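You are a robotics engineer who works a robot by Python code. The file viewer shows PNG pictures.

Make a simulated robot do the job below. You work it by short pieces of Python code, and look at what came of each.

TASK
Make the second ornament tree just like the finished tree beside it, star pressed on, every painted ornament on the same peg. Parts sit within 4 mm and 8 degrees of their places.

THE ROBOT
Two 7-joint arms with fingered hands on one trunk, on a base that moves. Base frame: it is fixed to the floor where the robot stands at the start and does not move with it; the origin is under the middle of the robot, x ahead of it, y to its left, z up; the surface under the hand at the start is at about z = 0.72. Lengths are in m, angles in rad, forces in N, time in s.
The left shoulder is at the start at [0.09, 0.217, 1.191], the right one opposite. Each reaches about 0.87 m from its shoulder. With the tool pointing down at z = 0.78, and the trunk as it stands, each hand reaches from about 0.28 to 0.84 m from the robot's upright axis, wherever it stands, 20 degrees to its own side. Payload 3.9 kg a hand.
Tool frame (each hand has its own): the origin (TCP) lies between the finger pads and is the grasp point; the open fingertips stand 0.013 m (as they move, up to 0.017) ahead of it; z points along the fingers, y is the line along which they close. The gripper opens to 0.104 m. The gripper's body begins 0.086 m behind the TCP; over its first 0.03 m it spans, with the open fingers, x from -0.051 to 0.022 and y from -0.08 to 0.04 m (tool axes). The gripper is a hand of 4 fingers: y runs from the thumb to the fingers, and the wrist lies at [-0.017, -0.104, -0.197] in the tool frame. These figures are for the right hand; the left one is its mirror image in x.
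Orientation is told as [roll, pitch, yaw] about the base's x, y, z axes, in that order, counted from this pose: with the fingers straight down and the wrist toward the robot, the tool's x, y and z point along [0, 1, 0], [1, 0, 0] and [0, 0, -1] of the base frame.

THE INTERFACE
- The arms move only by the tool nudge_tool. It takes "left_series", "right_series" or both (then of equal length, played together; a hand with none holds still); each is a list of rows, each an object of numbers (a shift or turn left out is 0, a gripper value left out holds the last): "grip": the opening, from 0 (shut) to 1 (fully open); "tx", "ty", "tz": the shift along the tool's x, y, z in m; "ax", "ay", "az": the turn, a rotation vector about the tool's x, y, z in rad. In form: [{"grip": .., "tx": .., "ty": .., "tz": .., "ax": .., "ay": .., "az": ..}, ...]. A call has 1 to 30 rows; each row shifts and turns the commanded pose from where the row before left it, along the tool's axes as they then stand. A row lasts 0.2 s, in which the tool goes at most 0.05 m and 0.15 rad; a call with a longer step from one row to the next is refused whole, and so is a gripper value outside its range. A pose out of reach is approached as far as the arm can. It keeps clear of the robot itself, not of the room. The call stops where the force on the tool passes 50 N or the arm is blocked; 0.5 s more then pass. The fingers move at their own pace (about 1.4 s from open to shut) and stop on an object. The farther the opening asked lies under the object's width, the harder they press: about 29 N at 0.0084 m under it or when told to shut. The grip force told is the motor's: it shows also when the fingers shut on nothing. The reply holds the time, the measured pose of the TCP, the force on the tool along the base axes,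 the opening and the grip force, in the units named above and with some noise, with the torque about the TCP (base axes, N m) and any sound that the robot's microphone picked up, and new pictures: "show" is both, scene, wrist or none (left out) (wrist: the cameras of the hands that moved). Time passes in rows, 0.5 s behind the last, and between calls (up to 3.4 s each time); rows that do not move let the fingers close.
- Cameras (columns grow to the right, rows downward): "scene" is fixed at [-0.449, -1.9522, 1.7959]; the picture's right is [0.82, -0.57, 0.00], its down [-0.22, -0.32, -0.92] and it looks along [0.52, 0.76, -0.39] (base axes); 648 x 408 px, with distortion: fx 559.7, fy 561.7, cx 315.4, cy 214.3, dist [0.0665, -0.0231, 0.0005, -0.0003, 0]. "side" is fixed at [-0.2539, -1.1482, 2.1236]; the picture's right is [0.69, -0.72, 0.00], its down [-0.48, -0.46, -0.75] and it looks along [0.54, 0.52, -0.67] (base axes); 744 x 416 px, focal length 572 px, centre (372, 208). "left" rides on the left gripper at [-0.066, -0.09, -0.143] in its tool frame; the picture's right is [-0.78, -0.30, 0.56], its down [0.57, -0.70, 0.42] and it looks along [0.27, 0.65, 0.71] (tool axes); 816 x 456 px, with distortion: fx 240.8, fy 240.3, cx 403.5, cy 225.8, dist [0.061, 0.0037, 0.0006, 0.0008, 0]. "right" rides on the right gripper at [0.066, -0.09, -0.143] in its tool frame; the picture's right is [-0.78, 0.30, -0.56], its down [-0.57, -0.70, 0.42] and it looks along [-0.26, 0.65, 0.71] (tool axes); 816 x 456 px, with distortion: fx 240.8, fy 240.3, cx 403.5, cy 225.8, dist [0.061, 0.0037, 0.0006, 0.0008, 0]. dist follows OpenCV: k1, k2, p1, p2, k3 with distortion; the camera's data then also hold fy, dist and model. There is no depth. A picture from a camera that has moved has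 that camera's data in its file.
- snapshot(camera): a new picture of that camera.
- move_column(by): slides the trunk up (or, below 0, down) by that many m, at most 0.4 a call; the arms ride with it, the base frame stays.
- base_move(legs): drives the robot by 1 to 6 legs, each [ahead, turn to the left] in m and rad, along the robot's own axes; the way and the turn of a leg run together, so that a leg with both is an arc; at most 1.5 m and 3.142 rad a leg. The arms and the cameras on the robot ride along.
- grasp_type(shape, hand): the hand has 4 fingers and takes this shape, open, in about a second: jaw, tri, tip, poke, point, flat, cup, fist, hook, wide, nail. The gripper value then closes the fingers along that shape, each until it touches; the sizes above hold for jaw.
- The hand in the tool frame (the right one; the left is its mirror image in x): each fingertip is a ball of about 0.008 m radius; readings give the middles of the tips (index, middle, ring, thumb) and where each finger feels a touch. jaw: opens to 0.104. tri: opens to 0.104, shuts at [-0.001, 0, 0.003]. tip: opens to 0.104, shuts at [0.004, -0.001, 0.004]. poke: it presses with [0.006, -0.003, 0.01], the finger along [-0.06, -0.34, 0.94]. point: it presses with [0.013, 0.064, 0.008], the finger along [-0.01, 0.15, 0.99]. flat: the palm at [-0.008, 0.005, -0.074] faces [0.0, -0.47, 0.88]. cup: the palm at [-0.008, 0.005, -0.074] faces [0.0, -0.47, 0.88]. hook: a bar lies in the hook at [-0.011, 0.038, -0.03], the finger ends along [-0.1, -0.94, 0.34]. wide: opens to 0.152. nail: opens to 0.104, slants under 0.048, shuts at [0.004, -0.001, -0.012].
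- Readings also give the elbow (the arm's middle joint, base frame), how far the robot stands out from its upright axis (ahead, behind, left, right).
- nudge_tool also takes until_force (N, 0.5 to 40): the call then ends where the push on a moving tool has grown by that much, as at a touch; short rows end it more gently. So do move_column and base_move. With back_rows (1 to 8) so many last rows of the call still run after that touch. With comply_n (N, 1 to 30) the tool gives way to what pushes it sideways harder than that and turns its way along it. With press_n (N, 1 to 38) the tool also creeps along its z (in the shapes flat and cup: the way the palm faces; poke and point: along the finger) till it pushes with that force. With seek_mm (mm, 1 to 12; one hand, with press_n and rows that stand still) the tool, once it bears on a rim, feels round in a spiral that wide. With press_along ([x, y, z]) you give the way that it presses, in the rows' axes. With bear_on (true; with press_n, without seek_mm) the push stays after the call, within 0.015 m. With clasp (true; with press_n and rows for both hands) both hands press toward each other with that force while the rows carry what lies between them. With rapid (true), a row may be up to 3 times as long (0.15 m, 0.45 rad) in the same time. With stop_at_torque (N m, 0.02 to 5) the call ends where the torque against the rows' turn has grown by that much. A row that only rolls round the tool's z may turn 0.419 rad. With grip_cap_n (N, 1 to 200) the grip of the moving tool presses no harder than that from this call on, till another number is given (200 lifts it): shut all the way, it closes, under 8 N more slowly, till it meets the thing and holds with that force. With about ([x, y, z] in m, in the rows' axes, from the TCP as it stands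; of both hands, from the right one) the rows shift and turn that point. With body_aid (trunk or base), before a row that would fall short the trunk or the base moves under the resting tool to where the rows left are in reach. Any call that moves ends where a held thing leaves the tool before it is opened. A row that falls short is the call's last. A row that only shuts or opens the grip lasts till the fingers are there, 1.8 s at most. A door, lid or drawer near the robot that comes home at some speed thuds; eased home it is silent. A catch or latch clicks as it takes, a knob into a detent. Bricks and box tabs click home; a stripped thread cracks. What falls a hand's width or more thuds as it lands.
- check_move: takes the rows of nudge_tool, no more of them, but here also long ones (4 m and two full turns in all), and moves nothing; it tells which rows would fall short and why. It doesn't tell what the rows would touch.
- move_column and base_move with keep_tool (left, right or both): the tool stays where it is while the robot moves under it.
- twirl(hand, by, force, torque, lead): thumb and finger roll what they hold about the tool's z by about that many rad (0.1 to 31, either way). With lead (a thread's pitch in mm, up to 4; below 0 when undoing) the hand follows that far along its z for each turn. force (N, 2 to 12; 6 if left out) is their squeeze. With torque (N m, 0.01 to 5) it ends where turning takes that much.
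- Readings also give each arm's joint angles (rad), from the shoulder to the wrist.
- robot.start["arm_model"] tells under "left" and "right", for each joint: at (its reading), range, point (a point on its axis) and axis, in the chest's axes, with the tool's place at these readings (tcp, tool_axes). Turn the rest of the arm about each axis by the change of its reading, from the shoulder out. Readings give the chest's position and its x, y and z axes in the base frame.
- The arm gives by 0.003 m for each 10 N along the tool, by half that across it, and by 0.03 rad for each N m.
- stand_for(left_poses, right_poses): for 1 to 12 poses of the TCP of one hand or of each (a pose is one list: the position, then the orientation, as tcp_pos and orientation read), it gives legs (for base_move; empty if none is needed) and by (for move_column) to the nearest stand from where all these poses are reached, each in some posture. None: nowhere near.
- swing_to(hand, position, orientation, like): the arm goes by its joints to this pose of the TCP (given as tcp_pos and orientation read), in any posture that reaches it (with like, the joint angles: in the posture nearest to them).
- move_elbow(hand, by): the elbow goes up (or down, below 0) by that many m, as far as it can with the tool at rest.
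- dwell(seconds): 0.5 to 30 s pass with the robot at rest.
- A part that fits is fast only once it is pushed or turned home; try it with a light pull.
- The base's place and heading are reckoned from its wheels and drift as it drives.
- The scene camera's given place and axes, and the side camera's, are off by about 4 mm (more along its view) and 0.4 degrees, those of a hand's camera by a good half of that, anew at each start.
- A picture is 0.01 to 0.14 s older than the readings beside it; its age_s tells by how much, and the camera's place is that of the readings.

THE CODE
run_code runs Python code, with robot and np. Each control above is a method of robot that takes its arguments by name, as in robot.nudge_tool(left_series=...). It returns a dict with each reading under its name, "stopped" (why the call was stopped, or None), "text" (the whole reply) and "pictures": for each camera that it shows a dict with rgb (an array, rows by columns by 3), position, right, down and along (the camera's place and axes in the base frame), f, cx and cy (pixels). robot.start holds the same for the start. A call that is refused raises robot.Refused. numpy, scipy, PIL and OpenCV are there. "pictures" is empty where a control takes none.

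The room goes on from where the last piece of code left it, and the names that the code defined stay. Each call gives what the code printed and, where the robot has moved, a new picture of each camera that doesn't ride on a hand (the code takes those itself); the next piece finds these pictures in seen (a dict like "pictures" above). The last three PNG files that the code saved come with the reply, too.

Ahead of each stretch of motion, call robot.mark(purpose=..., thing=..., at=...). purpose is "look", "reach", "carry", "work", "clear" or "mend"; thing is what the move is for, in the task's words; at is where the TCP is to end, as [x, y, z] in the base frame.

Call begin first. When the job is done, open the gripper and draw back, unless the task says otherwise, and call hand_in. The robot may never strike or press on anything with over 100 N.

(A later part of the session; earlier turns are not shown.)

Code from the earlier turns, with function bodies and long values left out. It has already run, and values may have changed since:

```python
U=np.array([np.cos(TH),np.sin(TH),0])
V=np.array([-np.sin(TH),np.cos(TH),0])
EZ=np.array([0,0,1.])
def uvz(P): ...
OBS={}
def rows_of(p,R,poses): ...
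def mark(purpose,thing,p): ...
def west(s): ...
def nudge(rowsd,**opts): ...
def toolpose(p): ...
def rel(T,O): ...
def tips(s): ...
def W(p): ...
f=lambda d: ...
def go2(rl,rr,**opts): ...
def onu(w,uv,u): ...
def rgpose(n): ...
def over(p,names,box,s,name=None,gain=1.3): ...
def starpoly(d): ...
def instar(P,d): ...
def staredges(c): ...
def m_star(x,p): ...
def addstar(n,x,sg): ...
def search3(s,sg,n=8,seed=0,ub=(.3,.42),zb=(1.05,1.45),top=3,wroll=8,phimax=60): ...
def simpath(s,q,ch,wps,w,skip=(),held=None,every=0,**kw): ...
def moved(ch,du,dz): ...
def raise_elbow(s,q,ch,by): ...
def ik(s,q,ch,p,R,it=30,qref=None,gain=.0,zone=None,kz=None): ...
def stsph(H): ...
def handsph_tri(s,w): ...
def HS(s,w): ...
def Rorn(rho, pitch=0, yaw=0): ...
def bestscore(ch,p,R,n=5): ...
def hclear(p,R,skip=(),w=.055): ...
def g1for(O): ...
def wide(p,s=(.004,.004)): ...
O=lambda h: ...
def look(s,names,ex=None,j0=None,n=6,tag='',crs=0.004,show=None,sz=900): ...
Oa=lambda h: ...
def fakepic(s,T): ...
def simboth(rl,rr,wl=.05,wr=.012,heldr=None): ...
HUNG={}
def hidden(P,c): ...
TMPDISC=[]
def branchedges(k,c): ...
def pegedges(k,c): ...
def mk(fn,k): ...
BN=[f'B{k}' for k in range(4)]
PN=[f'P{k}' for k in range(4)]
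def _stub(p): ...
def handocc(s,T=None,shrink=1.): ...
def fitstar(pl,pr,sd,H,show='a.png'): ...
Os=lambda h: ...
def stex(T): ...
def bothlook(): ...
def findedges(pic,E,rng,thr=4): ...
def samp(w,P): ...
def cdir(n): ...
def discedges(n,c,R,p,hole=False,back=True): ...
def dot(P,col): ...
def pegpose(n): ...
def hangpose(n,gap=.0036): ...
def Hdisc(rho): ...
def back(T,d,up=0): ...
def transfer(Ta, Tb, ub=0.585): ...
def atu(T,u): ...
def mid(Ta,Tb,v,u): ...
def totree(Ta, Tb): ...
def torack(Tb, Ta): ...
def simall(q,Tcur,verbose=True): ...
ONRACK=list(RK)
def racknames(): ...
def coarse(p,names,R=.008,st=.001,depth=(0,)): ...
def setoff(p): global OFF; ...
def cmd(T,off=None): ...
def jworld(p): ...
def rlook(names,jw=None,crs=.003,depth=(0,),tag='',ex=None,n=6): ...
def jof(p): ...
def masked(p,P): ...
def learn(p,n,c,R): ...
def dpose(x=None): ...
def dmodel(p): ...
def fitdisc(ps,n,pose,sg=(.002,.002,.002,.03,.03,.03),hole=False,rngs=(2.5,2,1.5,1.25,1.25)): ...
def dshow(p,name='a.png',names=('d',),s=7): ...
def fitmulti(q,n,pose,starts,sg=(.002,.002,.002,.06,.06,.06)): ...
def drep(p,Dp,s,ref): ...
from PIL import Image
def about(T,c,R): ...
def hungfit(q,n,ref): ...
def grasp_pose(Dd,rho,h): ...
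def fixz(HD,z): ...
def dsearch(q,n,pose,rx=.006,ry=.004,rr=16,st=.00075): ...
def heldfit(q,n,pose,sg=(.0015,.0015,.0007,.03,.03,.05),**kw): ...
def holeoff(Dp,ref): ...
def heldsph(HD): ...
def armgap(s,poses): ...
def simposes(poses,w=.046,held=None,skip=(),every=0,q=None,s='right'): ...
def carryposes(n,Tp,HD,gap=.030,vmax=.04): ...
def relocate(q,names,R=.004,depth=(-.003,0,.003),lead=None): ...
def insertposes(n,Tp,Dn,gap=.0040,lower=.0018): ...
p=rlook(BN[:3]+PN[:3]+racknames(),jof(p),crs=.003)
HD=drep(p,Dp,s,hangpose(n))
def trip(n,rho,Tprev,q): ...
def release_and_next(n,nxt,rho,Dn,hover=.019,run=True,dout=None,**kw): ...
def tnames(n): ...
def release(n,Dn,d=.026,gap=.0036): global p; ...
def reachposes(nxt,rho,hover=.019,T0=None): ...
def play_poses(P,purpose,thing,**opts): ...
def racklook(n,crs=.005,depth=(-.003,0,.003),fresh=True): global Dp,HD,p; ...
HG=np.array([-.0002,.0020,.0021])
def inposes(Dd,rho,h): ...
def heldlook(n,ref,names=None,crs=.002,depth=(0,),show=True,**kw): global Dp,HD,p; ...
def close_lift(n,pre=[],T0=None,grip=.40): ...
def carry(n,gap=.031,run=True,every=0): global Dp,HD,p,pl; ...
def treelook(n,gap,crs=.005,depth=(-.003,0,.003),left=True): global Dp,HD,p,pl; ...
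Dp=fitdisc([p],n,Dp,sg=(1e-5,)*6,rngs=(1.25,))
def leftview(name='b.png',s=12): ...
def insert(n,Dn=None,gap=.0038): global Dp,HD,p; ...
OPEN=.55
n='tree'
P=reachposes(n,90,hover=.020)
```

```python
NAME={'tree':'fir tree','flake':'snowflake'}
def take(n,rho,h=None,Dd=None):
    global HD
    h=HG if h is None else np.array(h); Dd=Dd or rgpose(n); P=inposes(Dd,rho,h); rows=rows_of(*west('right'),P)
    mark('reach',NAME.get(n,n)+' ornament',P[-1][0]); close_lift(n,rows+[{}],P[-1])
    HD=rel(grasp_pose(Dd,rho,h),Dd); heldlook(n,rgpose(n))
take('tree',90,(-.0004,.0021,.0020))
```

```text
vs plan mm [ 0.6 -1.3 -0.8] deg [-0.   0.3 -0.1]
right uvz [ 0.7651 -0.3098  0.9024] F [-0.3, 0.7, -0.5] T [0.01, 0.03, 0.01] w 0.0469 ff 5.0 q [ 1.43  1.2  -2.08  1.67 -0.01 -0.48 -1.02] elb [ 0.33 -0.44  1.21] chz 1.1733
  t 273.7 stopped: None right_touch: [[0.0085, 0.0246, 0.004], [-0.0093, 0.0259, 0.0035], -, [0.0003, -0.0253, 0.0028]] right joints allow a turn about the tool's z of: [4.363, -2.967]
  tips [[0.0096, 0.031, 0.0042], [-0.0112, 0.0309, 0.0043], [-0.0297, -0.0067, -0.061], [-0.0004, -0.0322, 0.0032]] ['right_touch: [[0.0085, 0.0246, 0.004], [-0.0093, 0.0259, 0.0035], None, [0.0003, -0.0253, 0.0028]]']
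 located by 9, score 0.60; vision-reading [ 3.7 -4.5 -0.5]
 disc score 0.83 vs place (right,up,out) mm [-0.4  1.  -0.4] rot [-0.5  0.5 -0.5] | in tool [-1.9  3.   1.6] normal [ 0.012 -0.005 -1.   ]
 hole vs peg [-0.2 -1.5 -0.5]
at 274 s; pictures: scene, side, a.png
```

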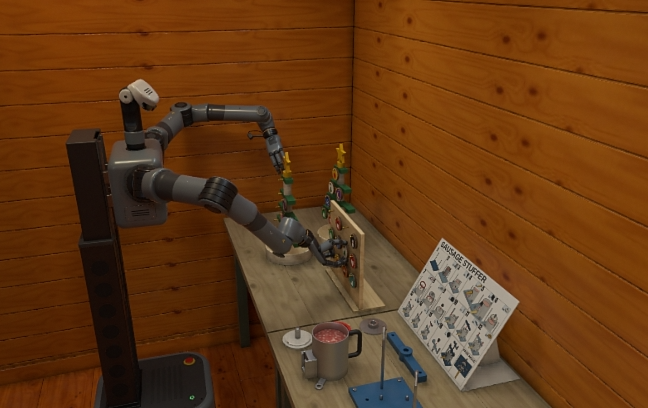

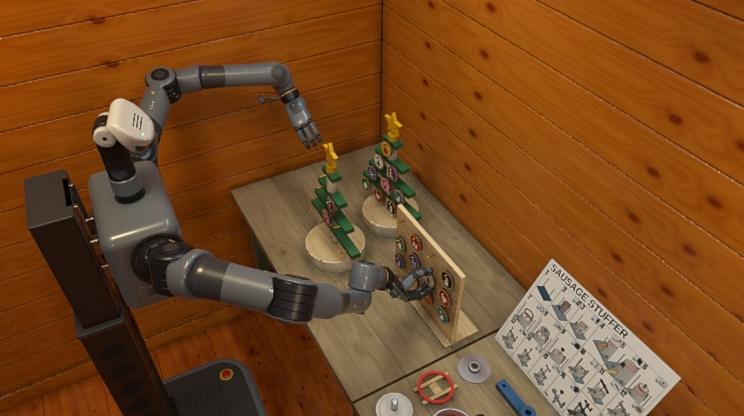

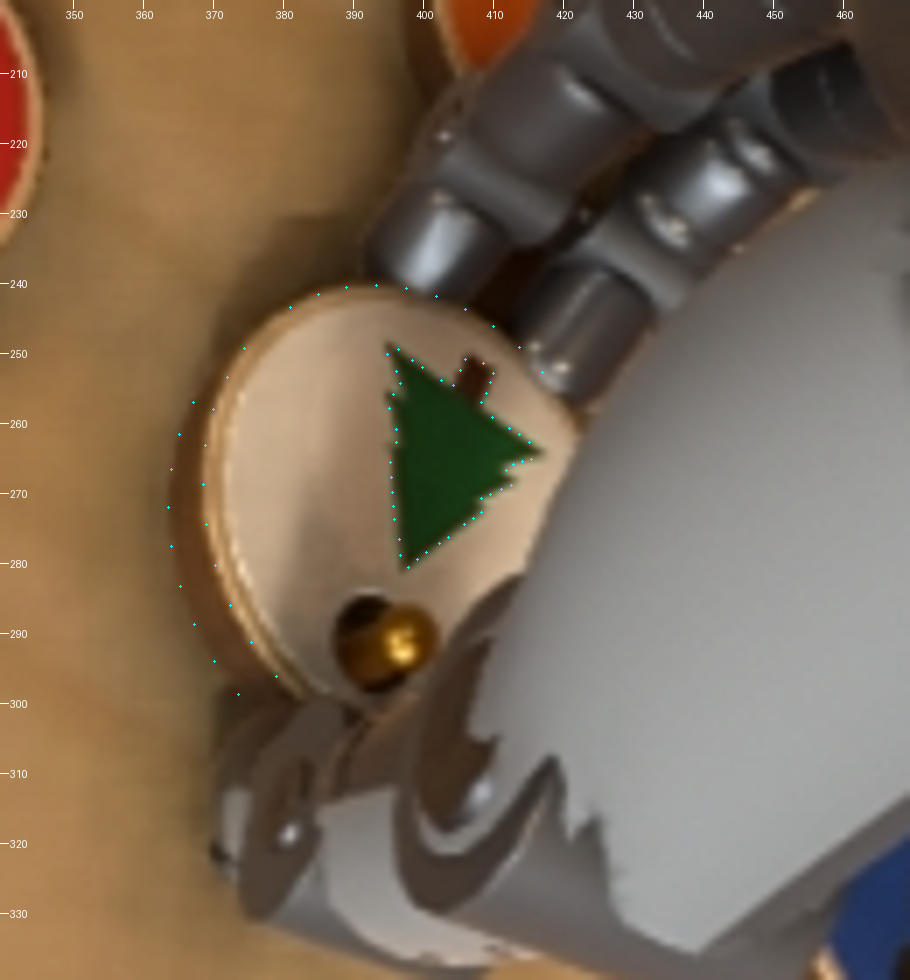

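```python
def addobs():
    for k,(c,R) in HUNG.items(): OBS['h_'+k]=('b',uvz(c-R[:,2]*.004),np.array([.0045,.026,.026]),0.)
addobs()
def carry(n,gap=.031,run=True,every=0):
    Tp=toolpose(p); P=[cmd(T) for T in carryposes(n,Tp,HD,gap)]
    simposes(P[5:],held=heldsph(HD),every=every); g=armgap('right',P); print(' other arm',g); assert g>.03
    if not run: return
    play_poses(P,'carry',NAME.get(n,n)+' ornament'); tips('right'); ONRACK.remove(n); treelook(n,gap)
carry('tree')
```

```text
n 15 arm (0.166, 't1', 12, 14) hand (0.013, 't2', 44, 14) held (0.013, 't2', 1, 14) table 0.129 jm (0.21, 4, 6) err 0.0 dq 0.16 q [ 1.59  0.28 -1.75  1.84  0.58 -1.53 -1.03] elb [ 0.43 -0.19  1.18]
 other arm 0.148
  vs plan mm [-0.4 -0.3 -0.4] deg [0.  0.2 0.2]
right uvz [0.5991 0.1159 0.9679] F [0.8, -0.4, -0.6] T [0.02, 0.02, -0.03] w 0.0466 ff 5.1 q [ 1.58  0.27 -1.74  1.83  0.57 -1.53 -1.04] elb [ 0.42 -0.19  1.18] chz 1.1756
  t 278.1 stopped: None right_touch: [[0.007, 0.0253, 0.0045], [-0.0081, 0.0249, 0.0039], -, [0.0, -0.0253, 0.0023]] right joints allow a turn about the tool's z of: [3.665, -1.047]
  tips [[0.0096, 0.031, 0.0042], [-0.0112, 0.0309, 0.0043], [-0.0305, -0.0066, -0.0628], [-0.0004, -0.0322, 0.0032]] ['right_touch: [[0.007, 0.0253, 0.0045], [-0.0081, 0.0249, 0.0039], None, [0.0, -0.0253, 0.0023]]']
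 located by 12, score 0.67; vision-reading [ 2.7 -3.   0.3]
 disc score 0.85 vs place (right,up,out) mm [-2.1  3.7 29.3] rot [0.4 0.9 0.2] | in tool [-1.9  2.7  1.6] normal [ 0.025  0.    -1.   ]
 hole vs peg [-2.2  1.2 29.4]
  {'B0': 0.66, 'B1': 0.62, 'B2': 0.55, 'B3': 0.39, 'P0': 0.7, 'P1': 0.57}
 located by ['B0', 'B1', 'B2', 'B3', 'P0', 'P1', 'P2', 'P3'] j [ 1.7  0.8 -3.8  1.1  2.9  5.1] score 0.53
 with left camera: hole vs peg [-2.5  0.6 28.3] score 0.72
at 278 s; pictures: scene, side, a.png
```

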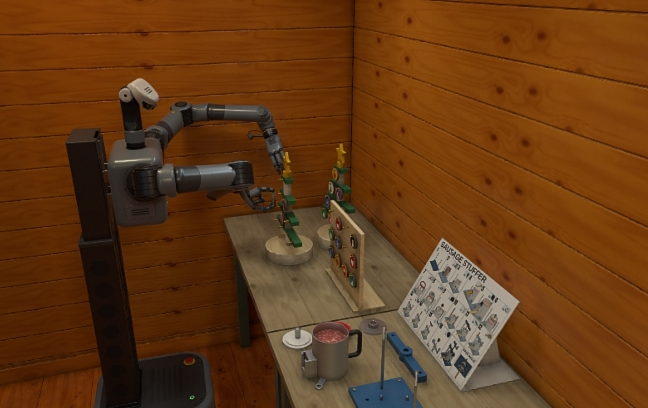

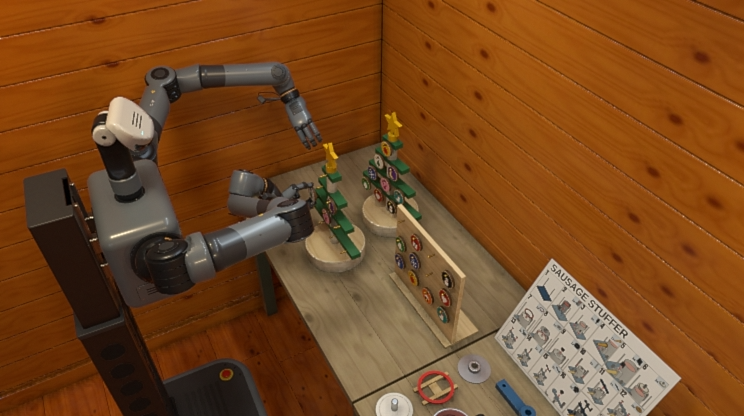

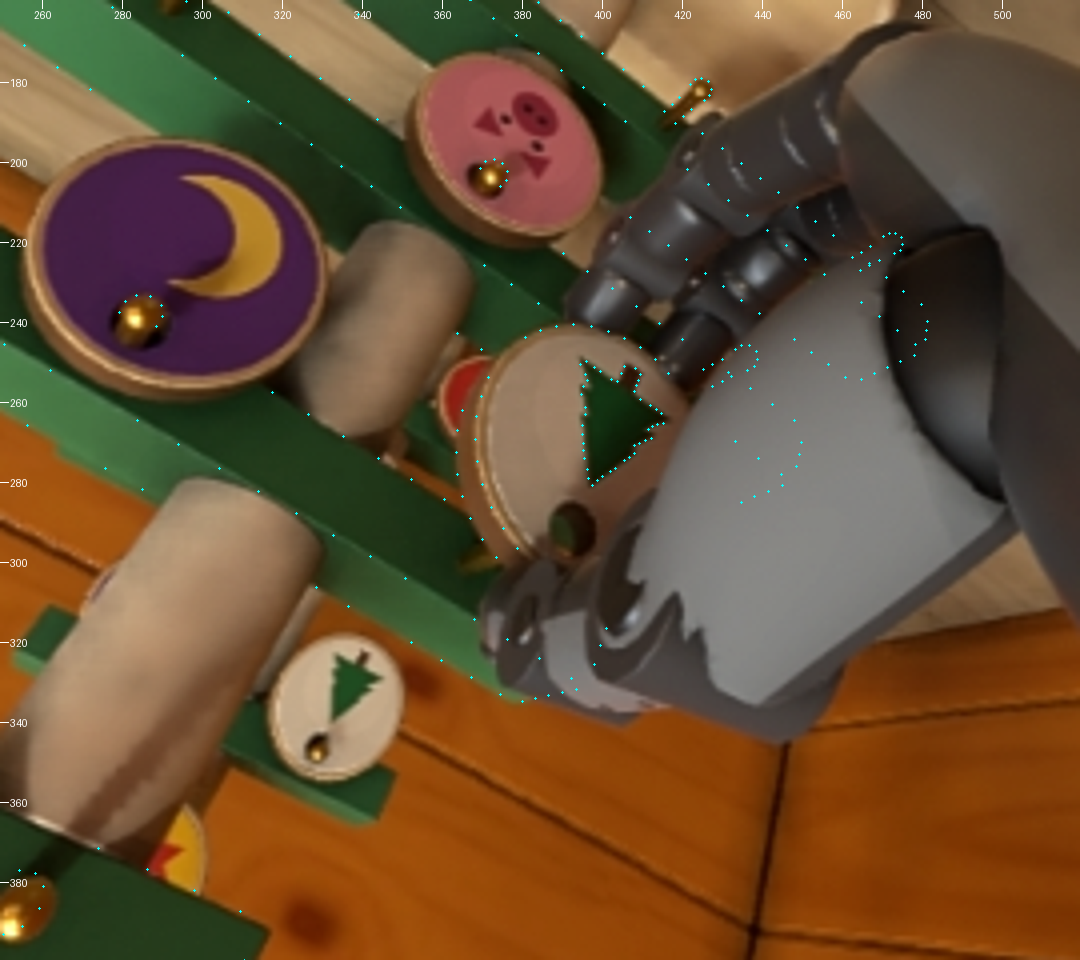

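```python
def insert(n,Dn=None,gap=.0036):
    P=[cmd(T) for T in insertposes(n,toolpose(p),Dn or Dp,gap=gap,lower=.002)]
    mark('carry',NAME.get(n,n)+' ornament',P[-1][0]); r=nudge({'right':rows_of(*west('right'),P)},until_force=2); tips('right')
    TMPDISC[:]=[hangpose(n)]; heldlook(n,hangpose(n),BN+PN+racknames(),crs=.003,rx=.003,ry=.002,rr=6); return r
r=insert(n,(Dp[0]-EZ*.0002+U*.0002,Dp[1]))
```

```text
vs plan mm [ 0.7 -0.7  0.2] deg [-0.   0.1  0.1]
right uvz [0.6292 0.1128 0.9654] F [0.6, -0.4, 0.0] T [0.01, -0.01, -0.01] w 0.0456 ff 4.7 q [ 1.57  0.28 -1.75  1.76  0.56 -1.46 -1.08] elb [ 0.43 -0.2   1.18] chz 1.1756
  t 280.1 stopped: None right_touch: [[0.0073, 0.026, 0.0045], [-0.0086, 0.0244, 0.0045], -, [0.0001, -0.0251, 0.0028]] right joints allow a turn about the tool's z of: [3.665, -1.047]
  tips [[0.0096, 0.031, 0.0042], [-0.0112, 0.0309, 0.0043], [-0.0305, -0.0059, -0.0631], [-0.0004, -0.0322, 0.0032]] ['right_touch: [[0.0073, 0.026, 0.0045], [-0.0086, 0.0244, 0.0045], None, [0.0001, -0.0251, 0.0028]]']
 located by 11, score 0.62; vision-reading [ 2.3 -3.3  0.5]
 disc score 0.85 vs place (right,up,out) mm [ 1.   1.7 -0.8] rot [-0.3  1.6  0.3] | in tool [-1.7  2.5  1.8] normal [ 0.037 -0.012 -0.999]
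 hole vs peg [ 0.9 -0.8 -0.9]
at 280 s; pictures: scene, side, a.png
```

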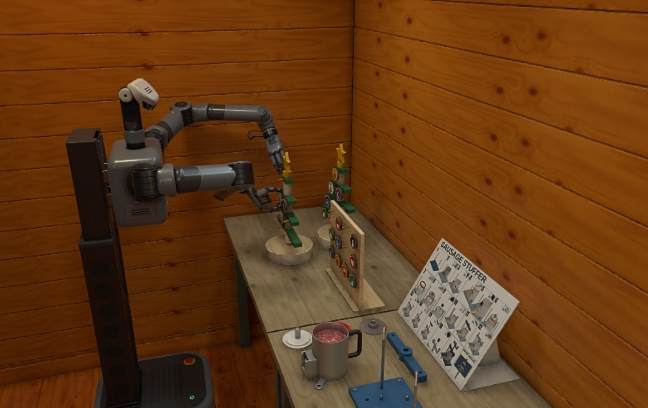

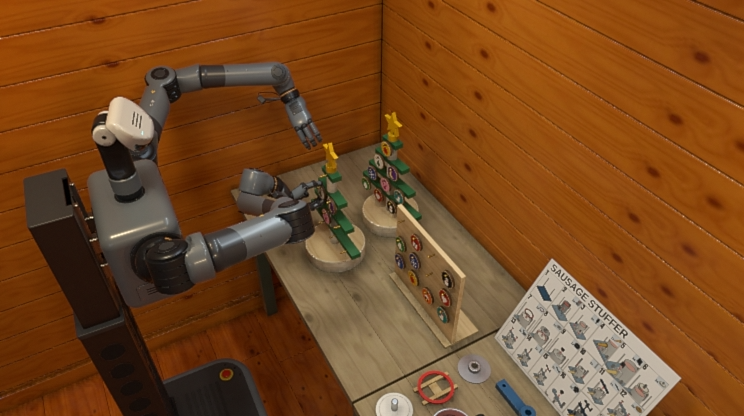

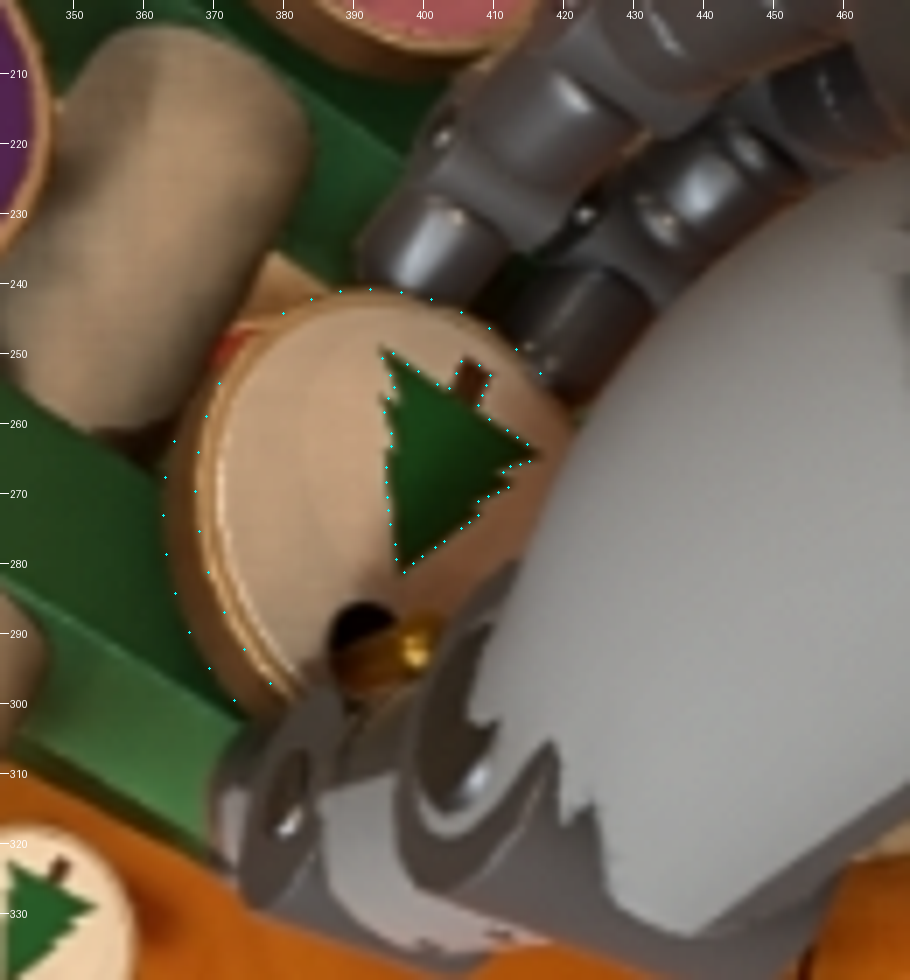

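```python
def release(n,Dn,d=.026,gap=.0036,show=True):
    global p
    Tp=toolpose(p); ref=hangpose(n,gap); ho=holeoff(Dn,ref)/1000; R=ref[1]
    dz=np.clip(-.0018-ho[1],-.0012,0); du=np.clip(-ho[2],-.003,.003) if abs(ho[2])>.0013 else 0; dx=-ho[0]*.7
    T1=(Tp[0]+R[:,1]*dz+R[:,2]*du+R[:,0]*dx,Tp[1]); out=lambda d:cmd((T1[0]+R[:,2]*d,T1[1]))
    first=rows_of(*west('right'),[cmd(T1)]) if np.linalg.norm([dz,du,dx])>.0006 else []
    rows=first+[{'grip':OPEN}]+rows_of(*(cmd(T1) if first else west('right')),[out(d*.2),out(d*.6),out(d)])
    mark('clear',NAME.get(n,n)+' ornament',out(d)[0]); r=nudge({'right':rows})
    if 'right_touch' in r: tips('right')
    HUNG[n]=ref; TMPDISC[:]=[]; addobs()
    p=rlook(BN+PN+racknames(),jof(p),crs=.003)
    Dq,s=heldfit(p,n,ref,sg=(.002,.0003,.003,.02,.05,.1),rx=.004,ry=.0015,rr=12); drep(p,Dq,s,ref)
    if show: over(p,['d'],(250,160,470,360),4,'a.png')
    return Dq
Dq=release('tree',Dp)
n='flake'; P=reachposes(n,90,hover=.019); simposes(P,w=.058)
```

```text
vs plan mm [0.5 0.1 0.4] deg [0.1 0.2 0.1]
right uvz [0.6033 0.1144 0.9647] F [0.3, -0.1, 0.2] T [0.0, -0.03, 0.01] w 0.059 ff 0.2 q [ 1.6   0.28 -1.76  1.83  0.58 -1.51 -1.03] elb [ 0.43 -0.19  1.18] chz 1.1721
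  t 282.4 stopped: None right joints allow a turn about the tool's z of: [3.665, -1.047]
 located by 13, score 0.64; vision-reading [ 1.2 -3.7  0.4]
 disc score 0.9 vs place (right,up,out) mm [ 0.1  0.  -0.5] rot [0.  0.6 0.9] | in tool [-2.   3.5 28.6] normal [ 0.017 -0.006 -1.   ]
 n 12 arm (0.15, 'rackorn', 12, 11) hand (-0.003, 'rackorn', 7, 11) held (9,) table 0.122 jm (0.23, 4, 5) err 0.0 dq 0.14 q [ 1.48  1.07 -2.1   1.77  0.08 -0.68 -1.02] elb [ 0.35 -0.41  1.21]
at 282 s; pictures: scene, side, a.png
```

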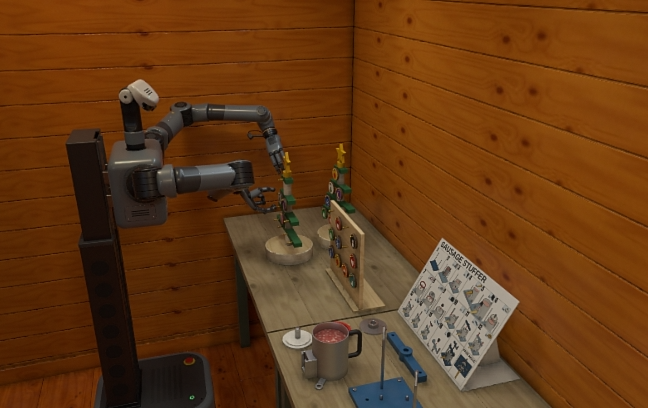

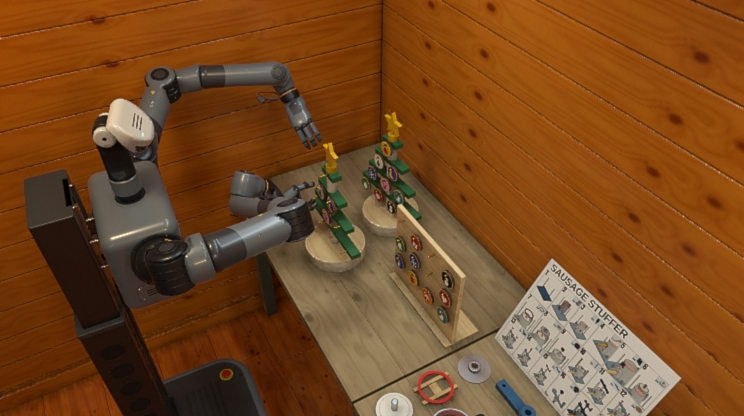

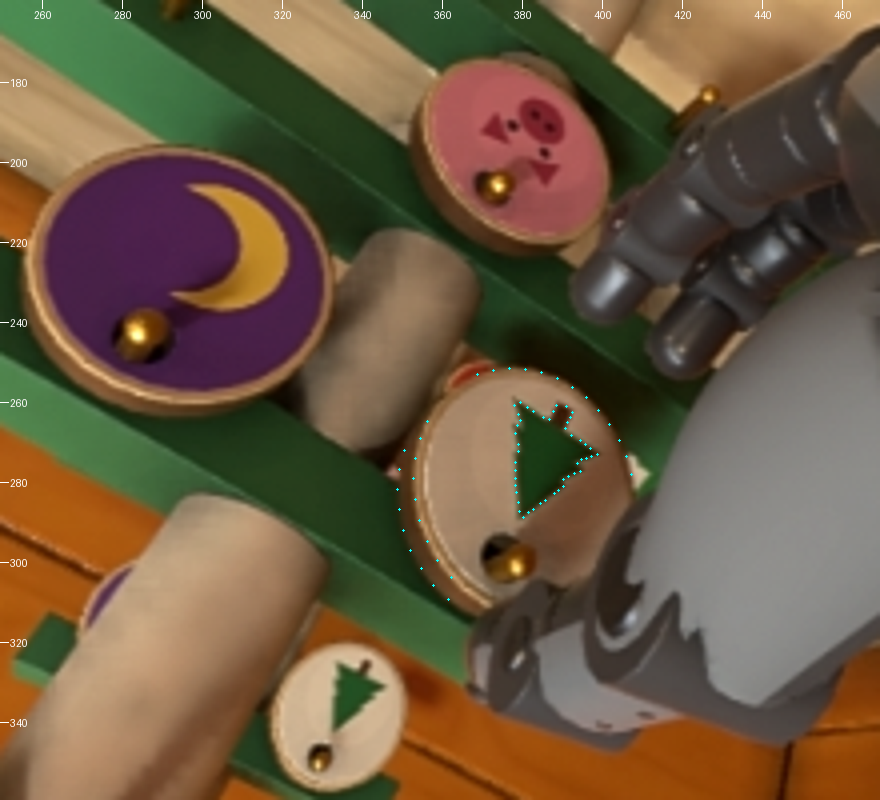

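```python
OPEN=.535
def play_poses(P,purpose,thing,grip=None,gat=2,**opts):
    rows=rows_of(*west('right'),P)
    if grip is not None: rows[gat]['grip']=grip
    t=robot.check_move(right_series=rows)['text'].split('\n')[0]; assert t.startswith('every'),t
    mark(purpose,thing,P[-1][0]); return nudge({'right':rows},**opts)
P=reachposes(n,90,hover=.020)
r=play_poses(P,'reach','snowflake ornament',grip=.535); tips('right'); racklook(n)
```

```text
vs plan mm [-1.   0.1  0.8] deg [-0.2 -0.4 -0.5]
right uvz [ 0.7472 -0.2319  0.9   ] F [0.3, 0.5, 0.1] T [-0.03, -0.01, 0.02] w 0.0566 ff 0.0 q [ 1.47  1.08 -2.09  1.77  0.08 -0.7  -1.02] elb [ 0.35 -0.42  1.21] chz 1.1723
  t 285.1 stopped: None right joints allow a turn about the tool's z of: [3.665, -2.793]
  tips [[0.0106, 0.0368, 0.0038], [-0.0111, 0.0352, 0.0045], [-0.03, -0.0074, -0.0544], [0.0001, -0.0367, 0.003]] []
 located by 9, score 0.66; vision-reading [ 4.6 -6.1 -0.6]
 motif edges 88
 disc score 0.89 vs place (right,up,out) mm [0. 0. 0.] rot [-0.1  0.4 -0. ] | in tool [-3.6  1.6 17.8] normal [ 0.017 -0.008 -1.   ]
at 285 s; pictures: scene, side, a.png
```

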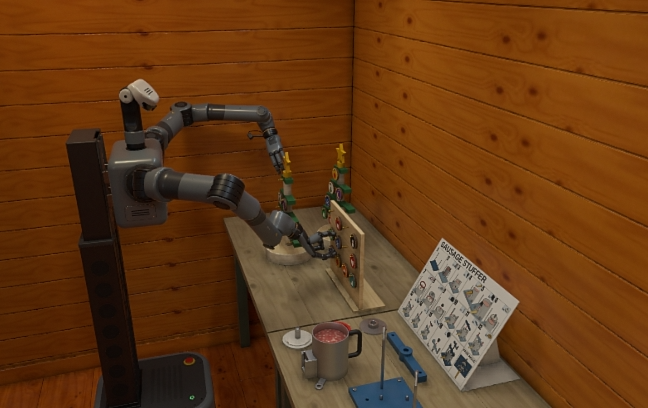

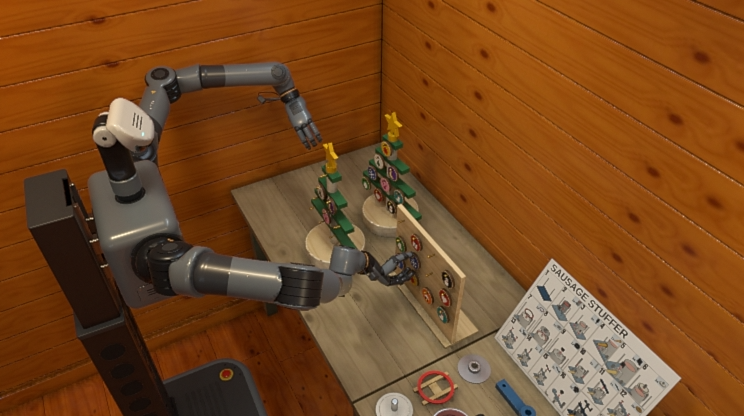

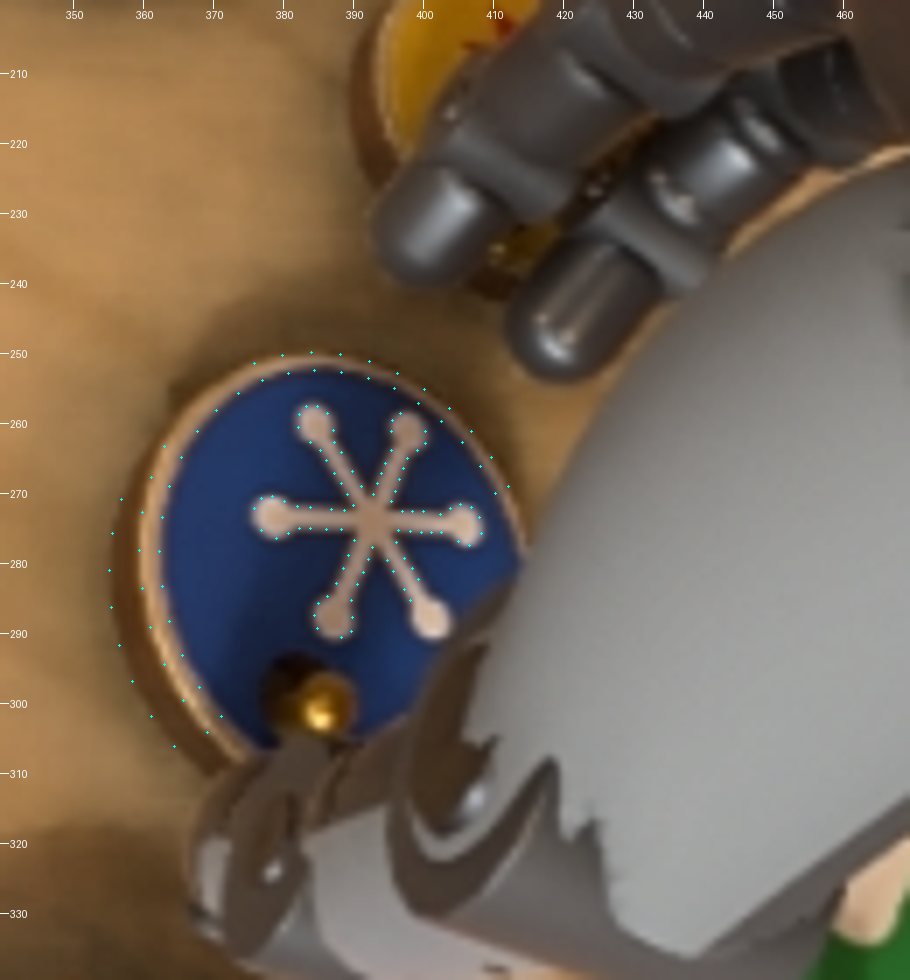

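```python
take('flake',90,(-.0002,.0020,.0021))
```

```text
vs plan mm [ 0.5 -1.7  0.8] deg [-0.2 -0.2  0.1]
right uvz [ 0.7641 -0.2305  0.9032] F [-0.4, -0.1, -0.7] T [-0.01, 0.01, 0.0] w 0.0463 ff 5.7 q [ 1.48  1.05 -2.09  1.72  0.11 -0.65 -1.05] elb [ 0.36 -0.41  1.21] chz 1.1723
  t 287.6 stopped: None right_touch: [[0.0093, 0.0246, 0.0037], [-0.0082, 0.0235, 0.0043], -, [0.0016, -0.025, 0.0028]] right joints allow a turn about the tool's z of: [3.84, -2.793]
  tips [[0.0106, 0.0314, 0.0035], [-0.0102, 0.0283, 0.0043], [-0.0301, -0.007, -0.0599], [-0.0005, -0.0328, 0.0034]] ['right_touch: [[0.0093, 0.0246, 0.0037], [-0.0082, 0.0235, 0.0043], None, [0.0016, -0.025, 0.0028]]']
 located by 9, score 0.56; vision-reading [ 3.2 -4.  -1.2]
 disc score 0.87 vs place (right,up,out) mm [1.2 1.7 0.5] rot [ 0.4 -0.4  1.4] | in tool [1.4 2.5 1.8] normal [-0.011  0.007 -1.   ]
 hole vs peg [ 0.9 -0.8  0.6]
at 288 s; pictures: scene, side, a.png
```

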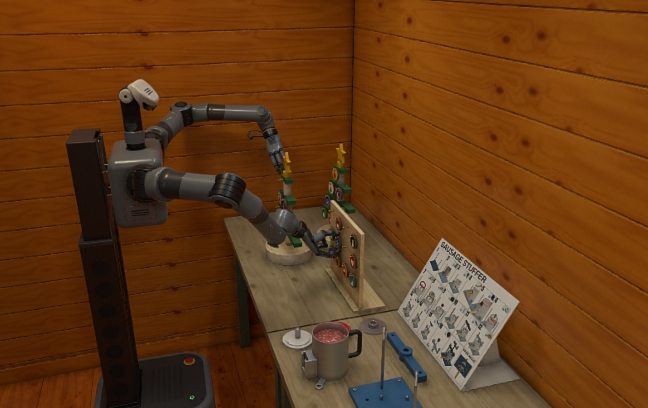

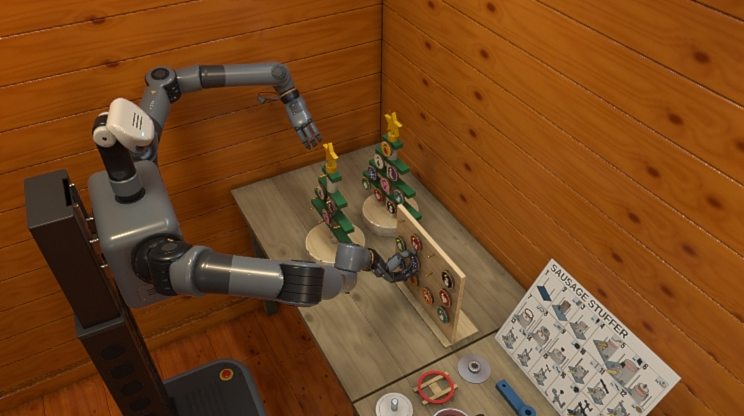

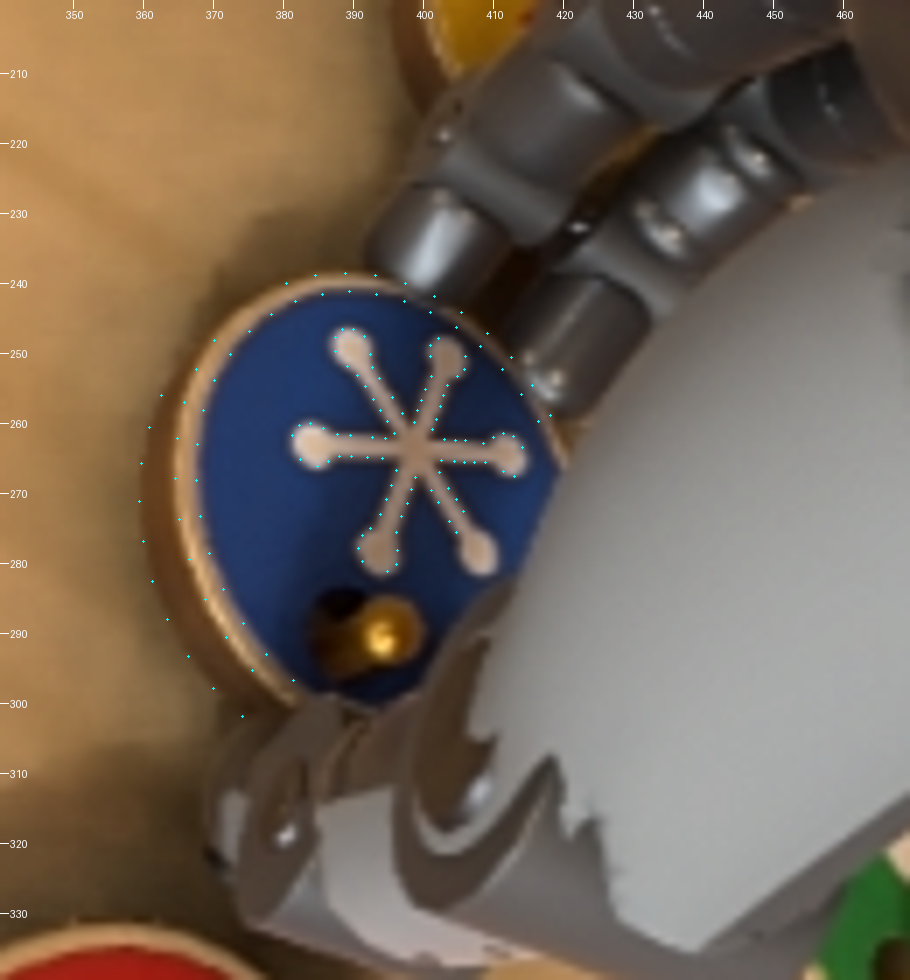

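```python
carry('flake',gap=.030)
```

```text
n 14 arm (0.159, 't3', 12, 0) hand (0.013, 't3', 44, 13) held (0.013, 't3', 1, 13) table 0.118 jm (0.28, 4, 5) err 0.0 dq 0.16 q [ 1.46  0.1  -1.81  1.59  0.47 -1.42 -1.01] elb [ 0.41 -0.16  1.13]
 other arm 0.148
  vs plan mm [-1.2  1.2 -0.3] deg [-0.  -0.1  0.2]
right uvz [0.5991 0.1587 0.8929] F [0.7, -0.5, -0.7] T [-0.02, 0.01, 0.0] w 0.0456 ff 5.3 q [ 1.45  0.09 -1.82  1.57  0.46 -1.42 -1.02] elb [ 0.41 -0.15  1.13] chz 1.1762
  t 291.9 stopped: None right_touch: [[0.009, 0.0253, 0.0045], [-0.0084, 0.023, 0.0043], -, [0.0008, -0.0269, 0.0032]] right joints allow a turn about the tool's z of: [3.142, -0.698]
  tips [[0.0106, 0.0314, 0.0035], [-0.0102, 0.0283, 0.0043], [-0.0307, -0.0055, -0.0627], [0.0004, -0.033, 0.0029]] ['right_touch: [[0.009, 0.0253, 0.0045], [-0.0084, 0.023, 0.0043], None, [0.0008, -0.0269, 0.0032]]']
 located by 8, score 0.56; vision-reading [ 3.1 -3.8 -0.5]
 disc score 0.86 vs place (right,up,out) mm [-2.4  2.8 27.9] rot [-0.3  0.6 -0. ] | in tool [1.6 2.  2. ] normal [-0.003 -0.002 -1.   ]
 hole vs peg [-2.4  0.3 27.8]
  {'B0': 0.53, 'B1': 0.59, 'B2': 0.64, 'P0': 0.67, 'P1': 0.49, 'P2': 0.35}
 located by ['B0', 'B1', 'B2', 'B3', 'P0', 'P1', 'P2', 'P3'] j [ 1.7  0.7 -3.9  1.4  2.9  5.2] score 0.53
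 with left camera: hole vs peg [-2.5 -0.  27.3] score 0.8
at 292 s; pictures: scene, side, a.png
```

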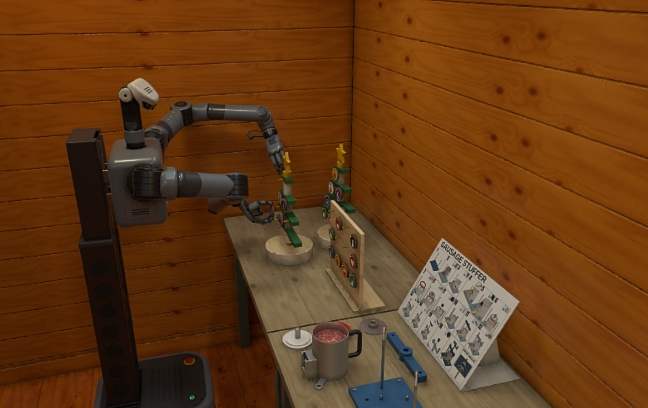

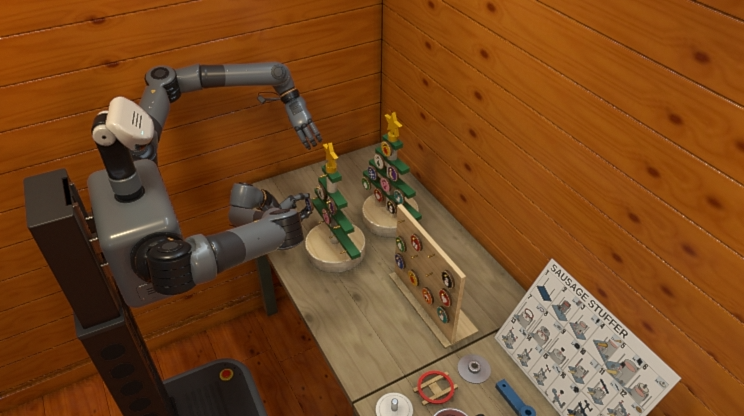

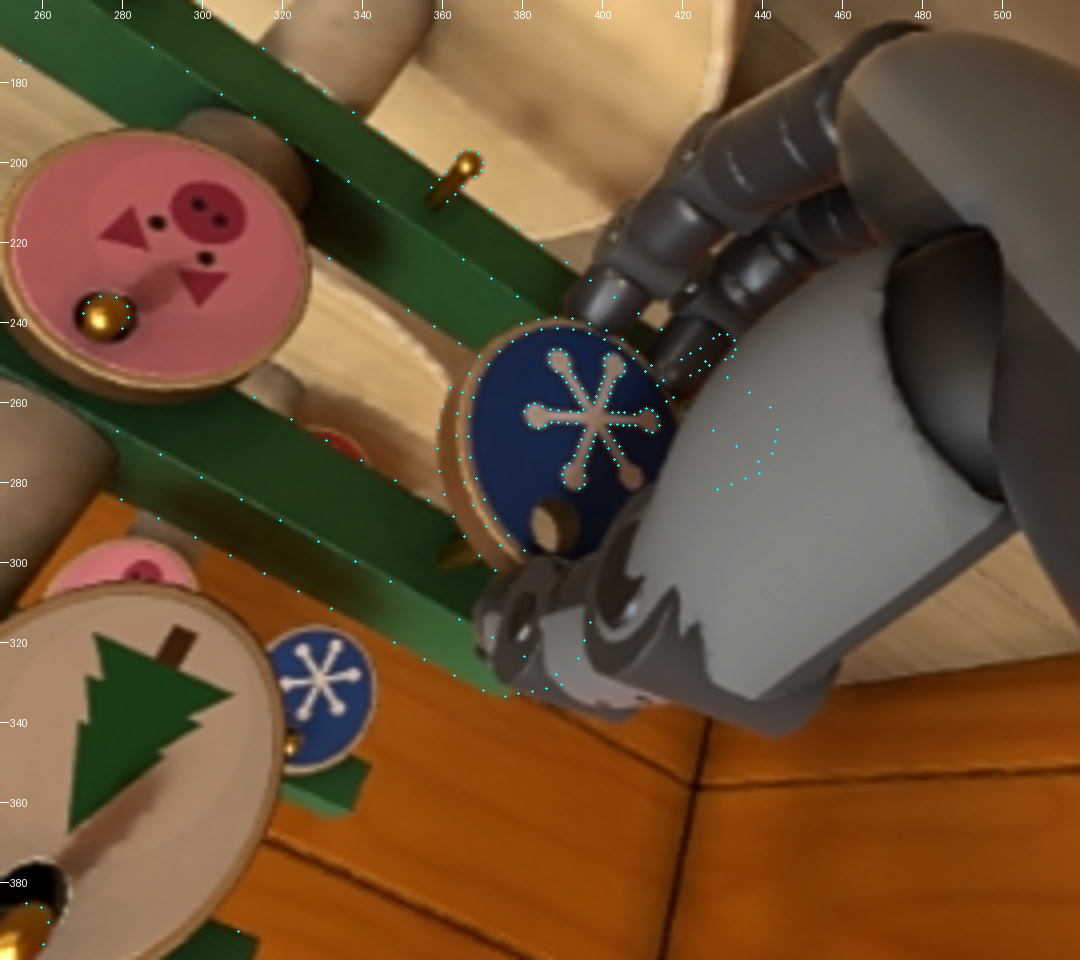

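```python
r=insert(n,(Dp[0]-V*.0005+U*.0001,Dp[1]))
```

```text
vs plan mm [-2.9 -0.2  1. ] deg [ 0.1 -0.   0.3]
right uvz [0.6247 0.1558 0.8918] F [1.2, -0.8, 0.0] T [0.0, 0.0, 0.0] w 0.0455 ff 5.1 q [ 1.45  0.1  -1.82  1.5   0.46 -1.35 -1.05] elb [ 0.41 -0.15  1.13] chz 1.1762
  t 294.0 stopped: None right_touch: [[0.0083, 0.0252, 0.0047], [-0.0083, 0.0235, 0.0038], -, [-0.0003, -0.0255, 0.0032]] right joints allow a turn about the tool's z of: [2.967, -0.698]
  tips [[0.0106, 0.0314, 0.0035], [-0.0102, 0.0283, 0.0043], [-0.0307, -0.0055, -0.0627], [0.0004, -0.033, 0.0029]] ['right_touch: [[0.0083, 0.0252, 0.0047], [-0.0083, 0.0235, 0.0038], None, [-0.0003, -0.0255, 0.0032]]']
 located by 7, score 0.54; vision-reading [ 5.1 -4.1 -1. ]
 disc score 0.86 vs place (right,up,out) mm [ 0.6  1.  -0.2] rot [-0.5  0.6  0. ] | in tool [1.4 2.3 2.4] normal [-0.004 -0.005 -1.   ]
 hole vs peg [ 0.6 -1.5 -0.3]
at 294 s; pictures: scene, side, a.png
```

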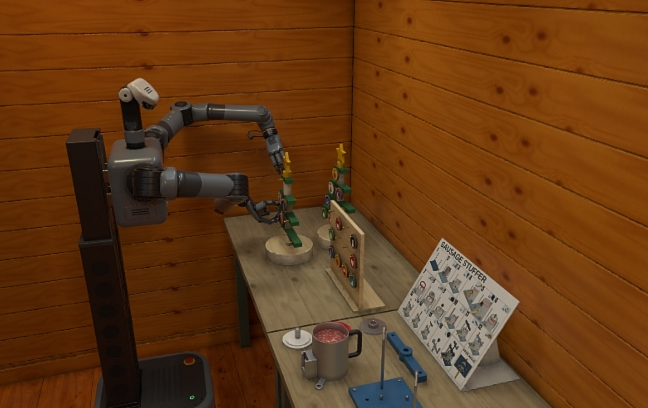

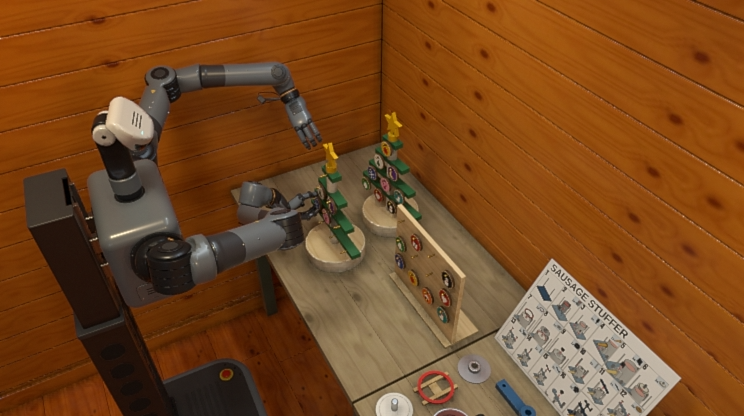

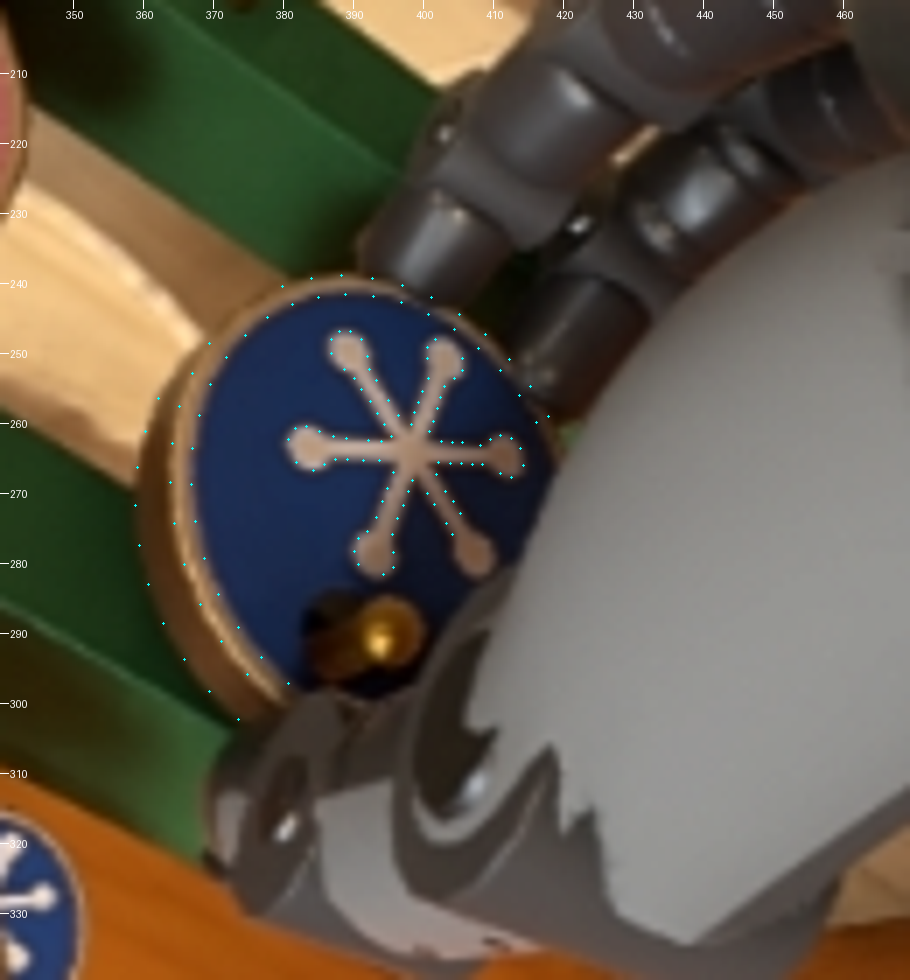

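```python
OPEN=.54
Dq=release('flake',Dp)
n='sun'; P=reachposes(n,90,hover=.020); simposes(P,w=.058,every=2)
```

```text
vs plan mm [ 1.2  0.1 -1.2] deg [ 0.1 -0.   0.2]
right uvz [0.6017 0.1565 0.8897] F [0.2, 0.9, 0.4] T [-0.02, -0.04, 0.02] w 0.056 ff 0.0 q [ 1.44  0.09 -1.82  1.57  0.45 -1.41 -1.02] elb [ 0.41 -0.16  1.13] chz 1.1762
  t 296.1 stopped: None right joints allow a turn about the tool's z of: [3.142, -0.698]
 located by 8, score 0.55; vision-reading [ 2.  -3.9  0.3]
 disc score 0.82 vs place (right,up,out) mm [ 1.1  0.9 -0.4] rot [ 1.5 -0.1  0.7] | in tool [ 3.2  1.4 28.7] normal [-0.017  0.03  -0.999]
    0 [0.588 0.142 0.888] [ 1.43  0.14 -1.83  1.66  0.42 -1.45 -0.99] [ 0.42 -0.17  1.13] (0.175, 't2') (0.024, 't4', 7) (9,)
    2 [0.582 0.06  0.874] [ 1.4   0.37 -1.92  1.89  0.31 -1.44 -0.92] [ 0.42 -0.24  1.13] (0.178, 't2') (0.027, 't3', 44) (9,)
    4 [ 0.586 -0.024  0.86 ] [ 1.38  0.61 -2.04  2.03  0.15 -1.36 -0.88] [ 0.41 -0.31  1.15] (0.173, 't2') (0.021, 't3', 44) (9,)
    6 [ 0.591 -0.109  0.846] [ 1.37  0.84 -2.15  2.09 -0.03 -1.24 -0.84] [ 0.38 -0.37  1.16] (0.176, 't3') (0.023, 't4', 19) (9,)
    8 [ 0.64  -0.17   0.835] [ 1.38  0.96 -2.19  1.97 -0.1  -1.01 -0.83] [ 0.37 -0.4   1.18] (0.149, 't3') (0.048, 't4', 26) (9,)
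    10 [ 0.707 -0.222  0.827] [ 1.37  0.98 -2.18  1.72 -0.13 -0.76 -0.81] [ 0.36 -0.4   1.18] (0.132, 't4') (0.039, 'rackorn', 7) (9,)
    12 [ 0.747 -0.232  0.825] [ 1.36  0.93 -2.16  1.57 -0.1  -0.65 -0.81] [ 0.37 -0.39  1.17] (0.12, 't4') (-0.0, 'rackorn', 7) (9,)
 n 13 arm (0.12, 't4', 12, 12) hand (-0.0, 'rackorn', 7, 12) held (9,) table 0.048 jm (0.38, 3, 7) err 0.0 dq 0.13 q [ 1.36  0.93 -2.16  1.57 -0.1  -0.65 -0.81] elb [ 0.37 -0.39  1.17]
at 296 s; pictures: scene, side, a.png
```

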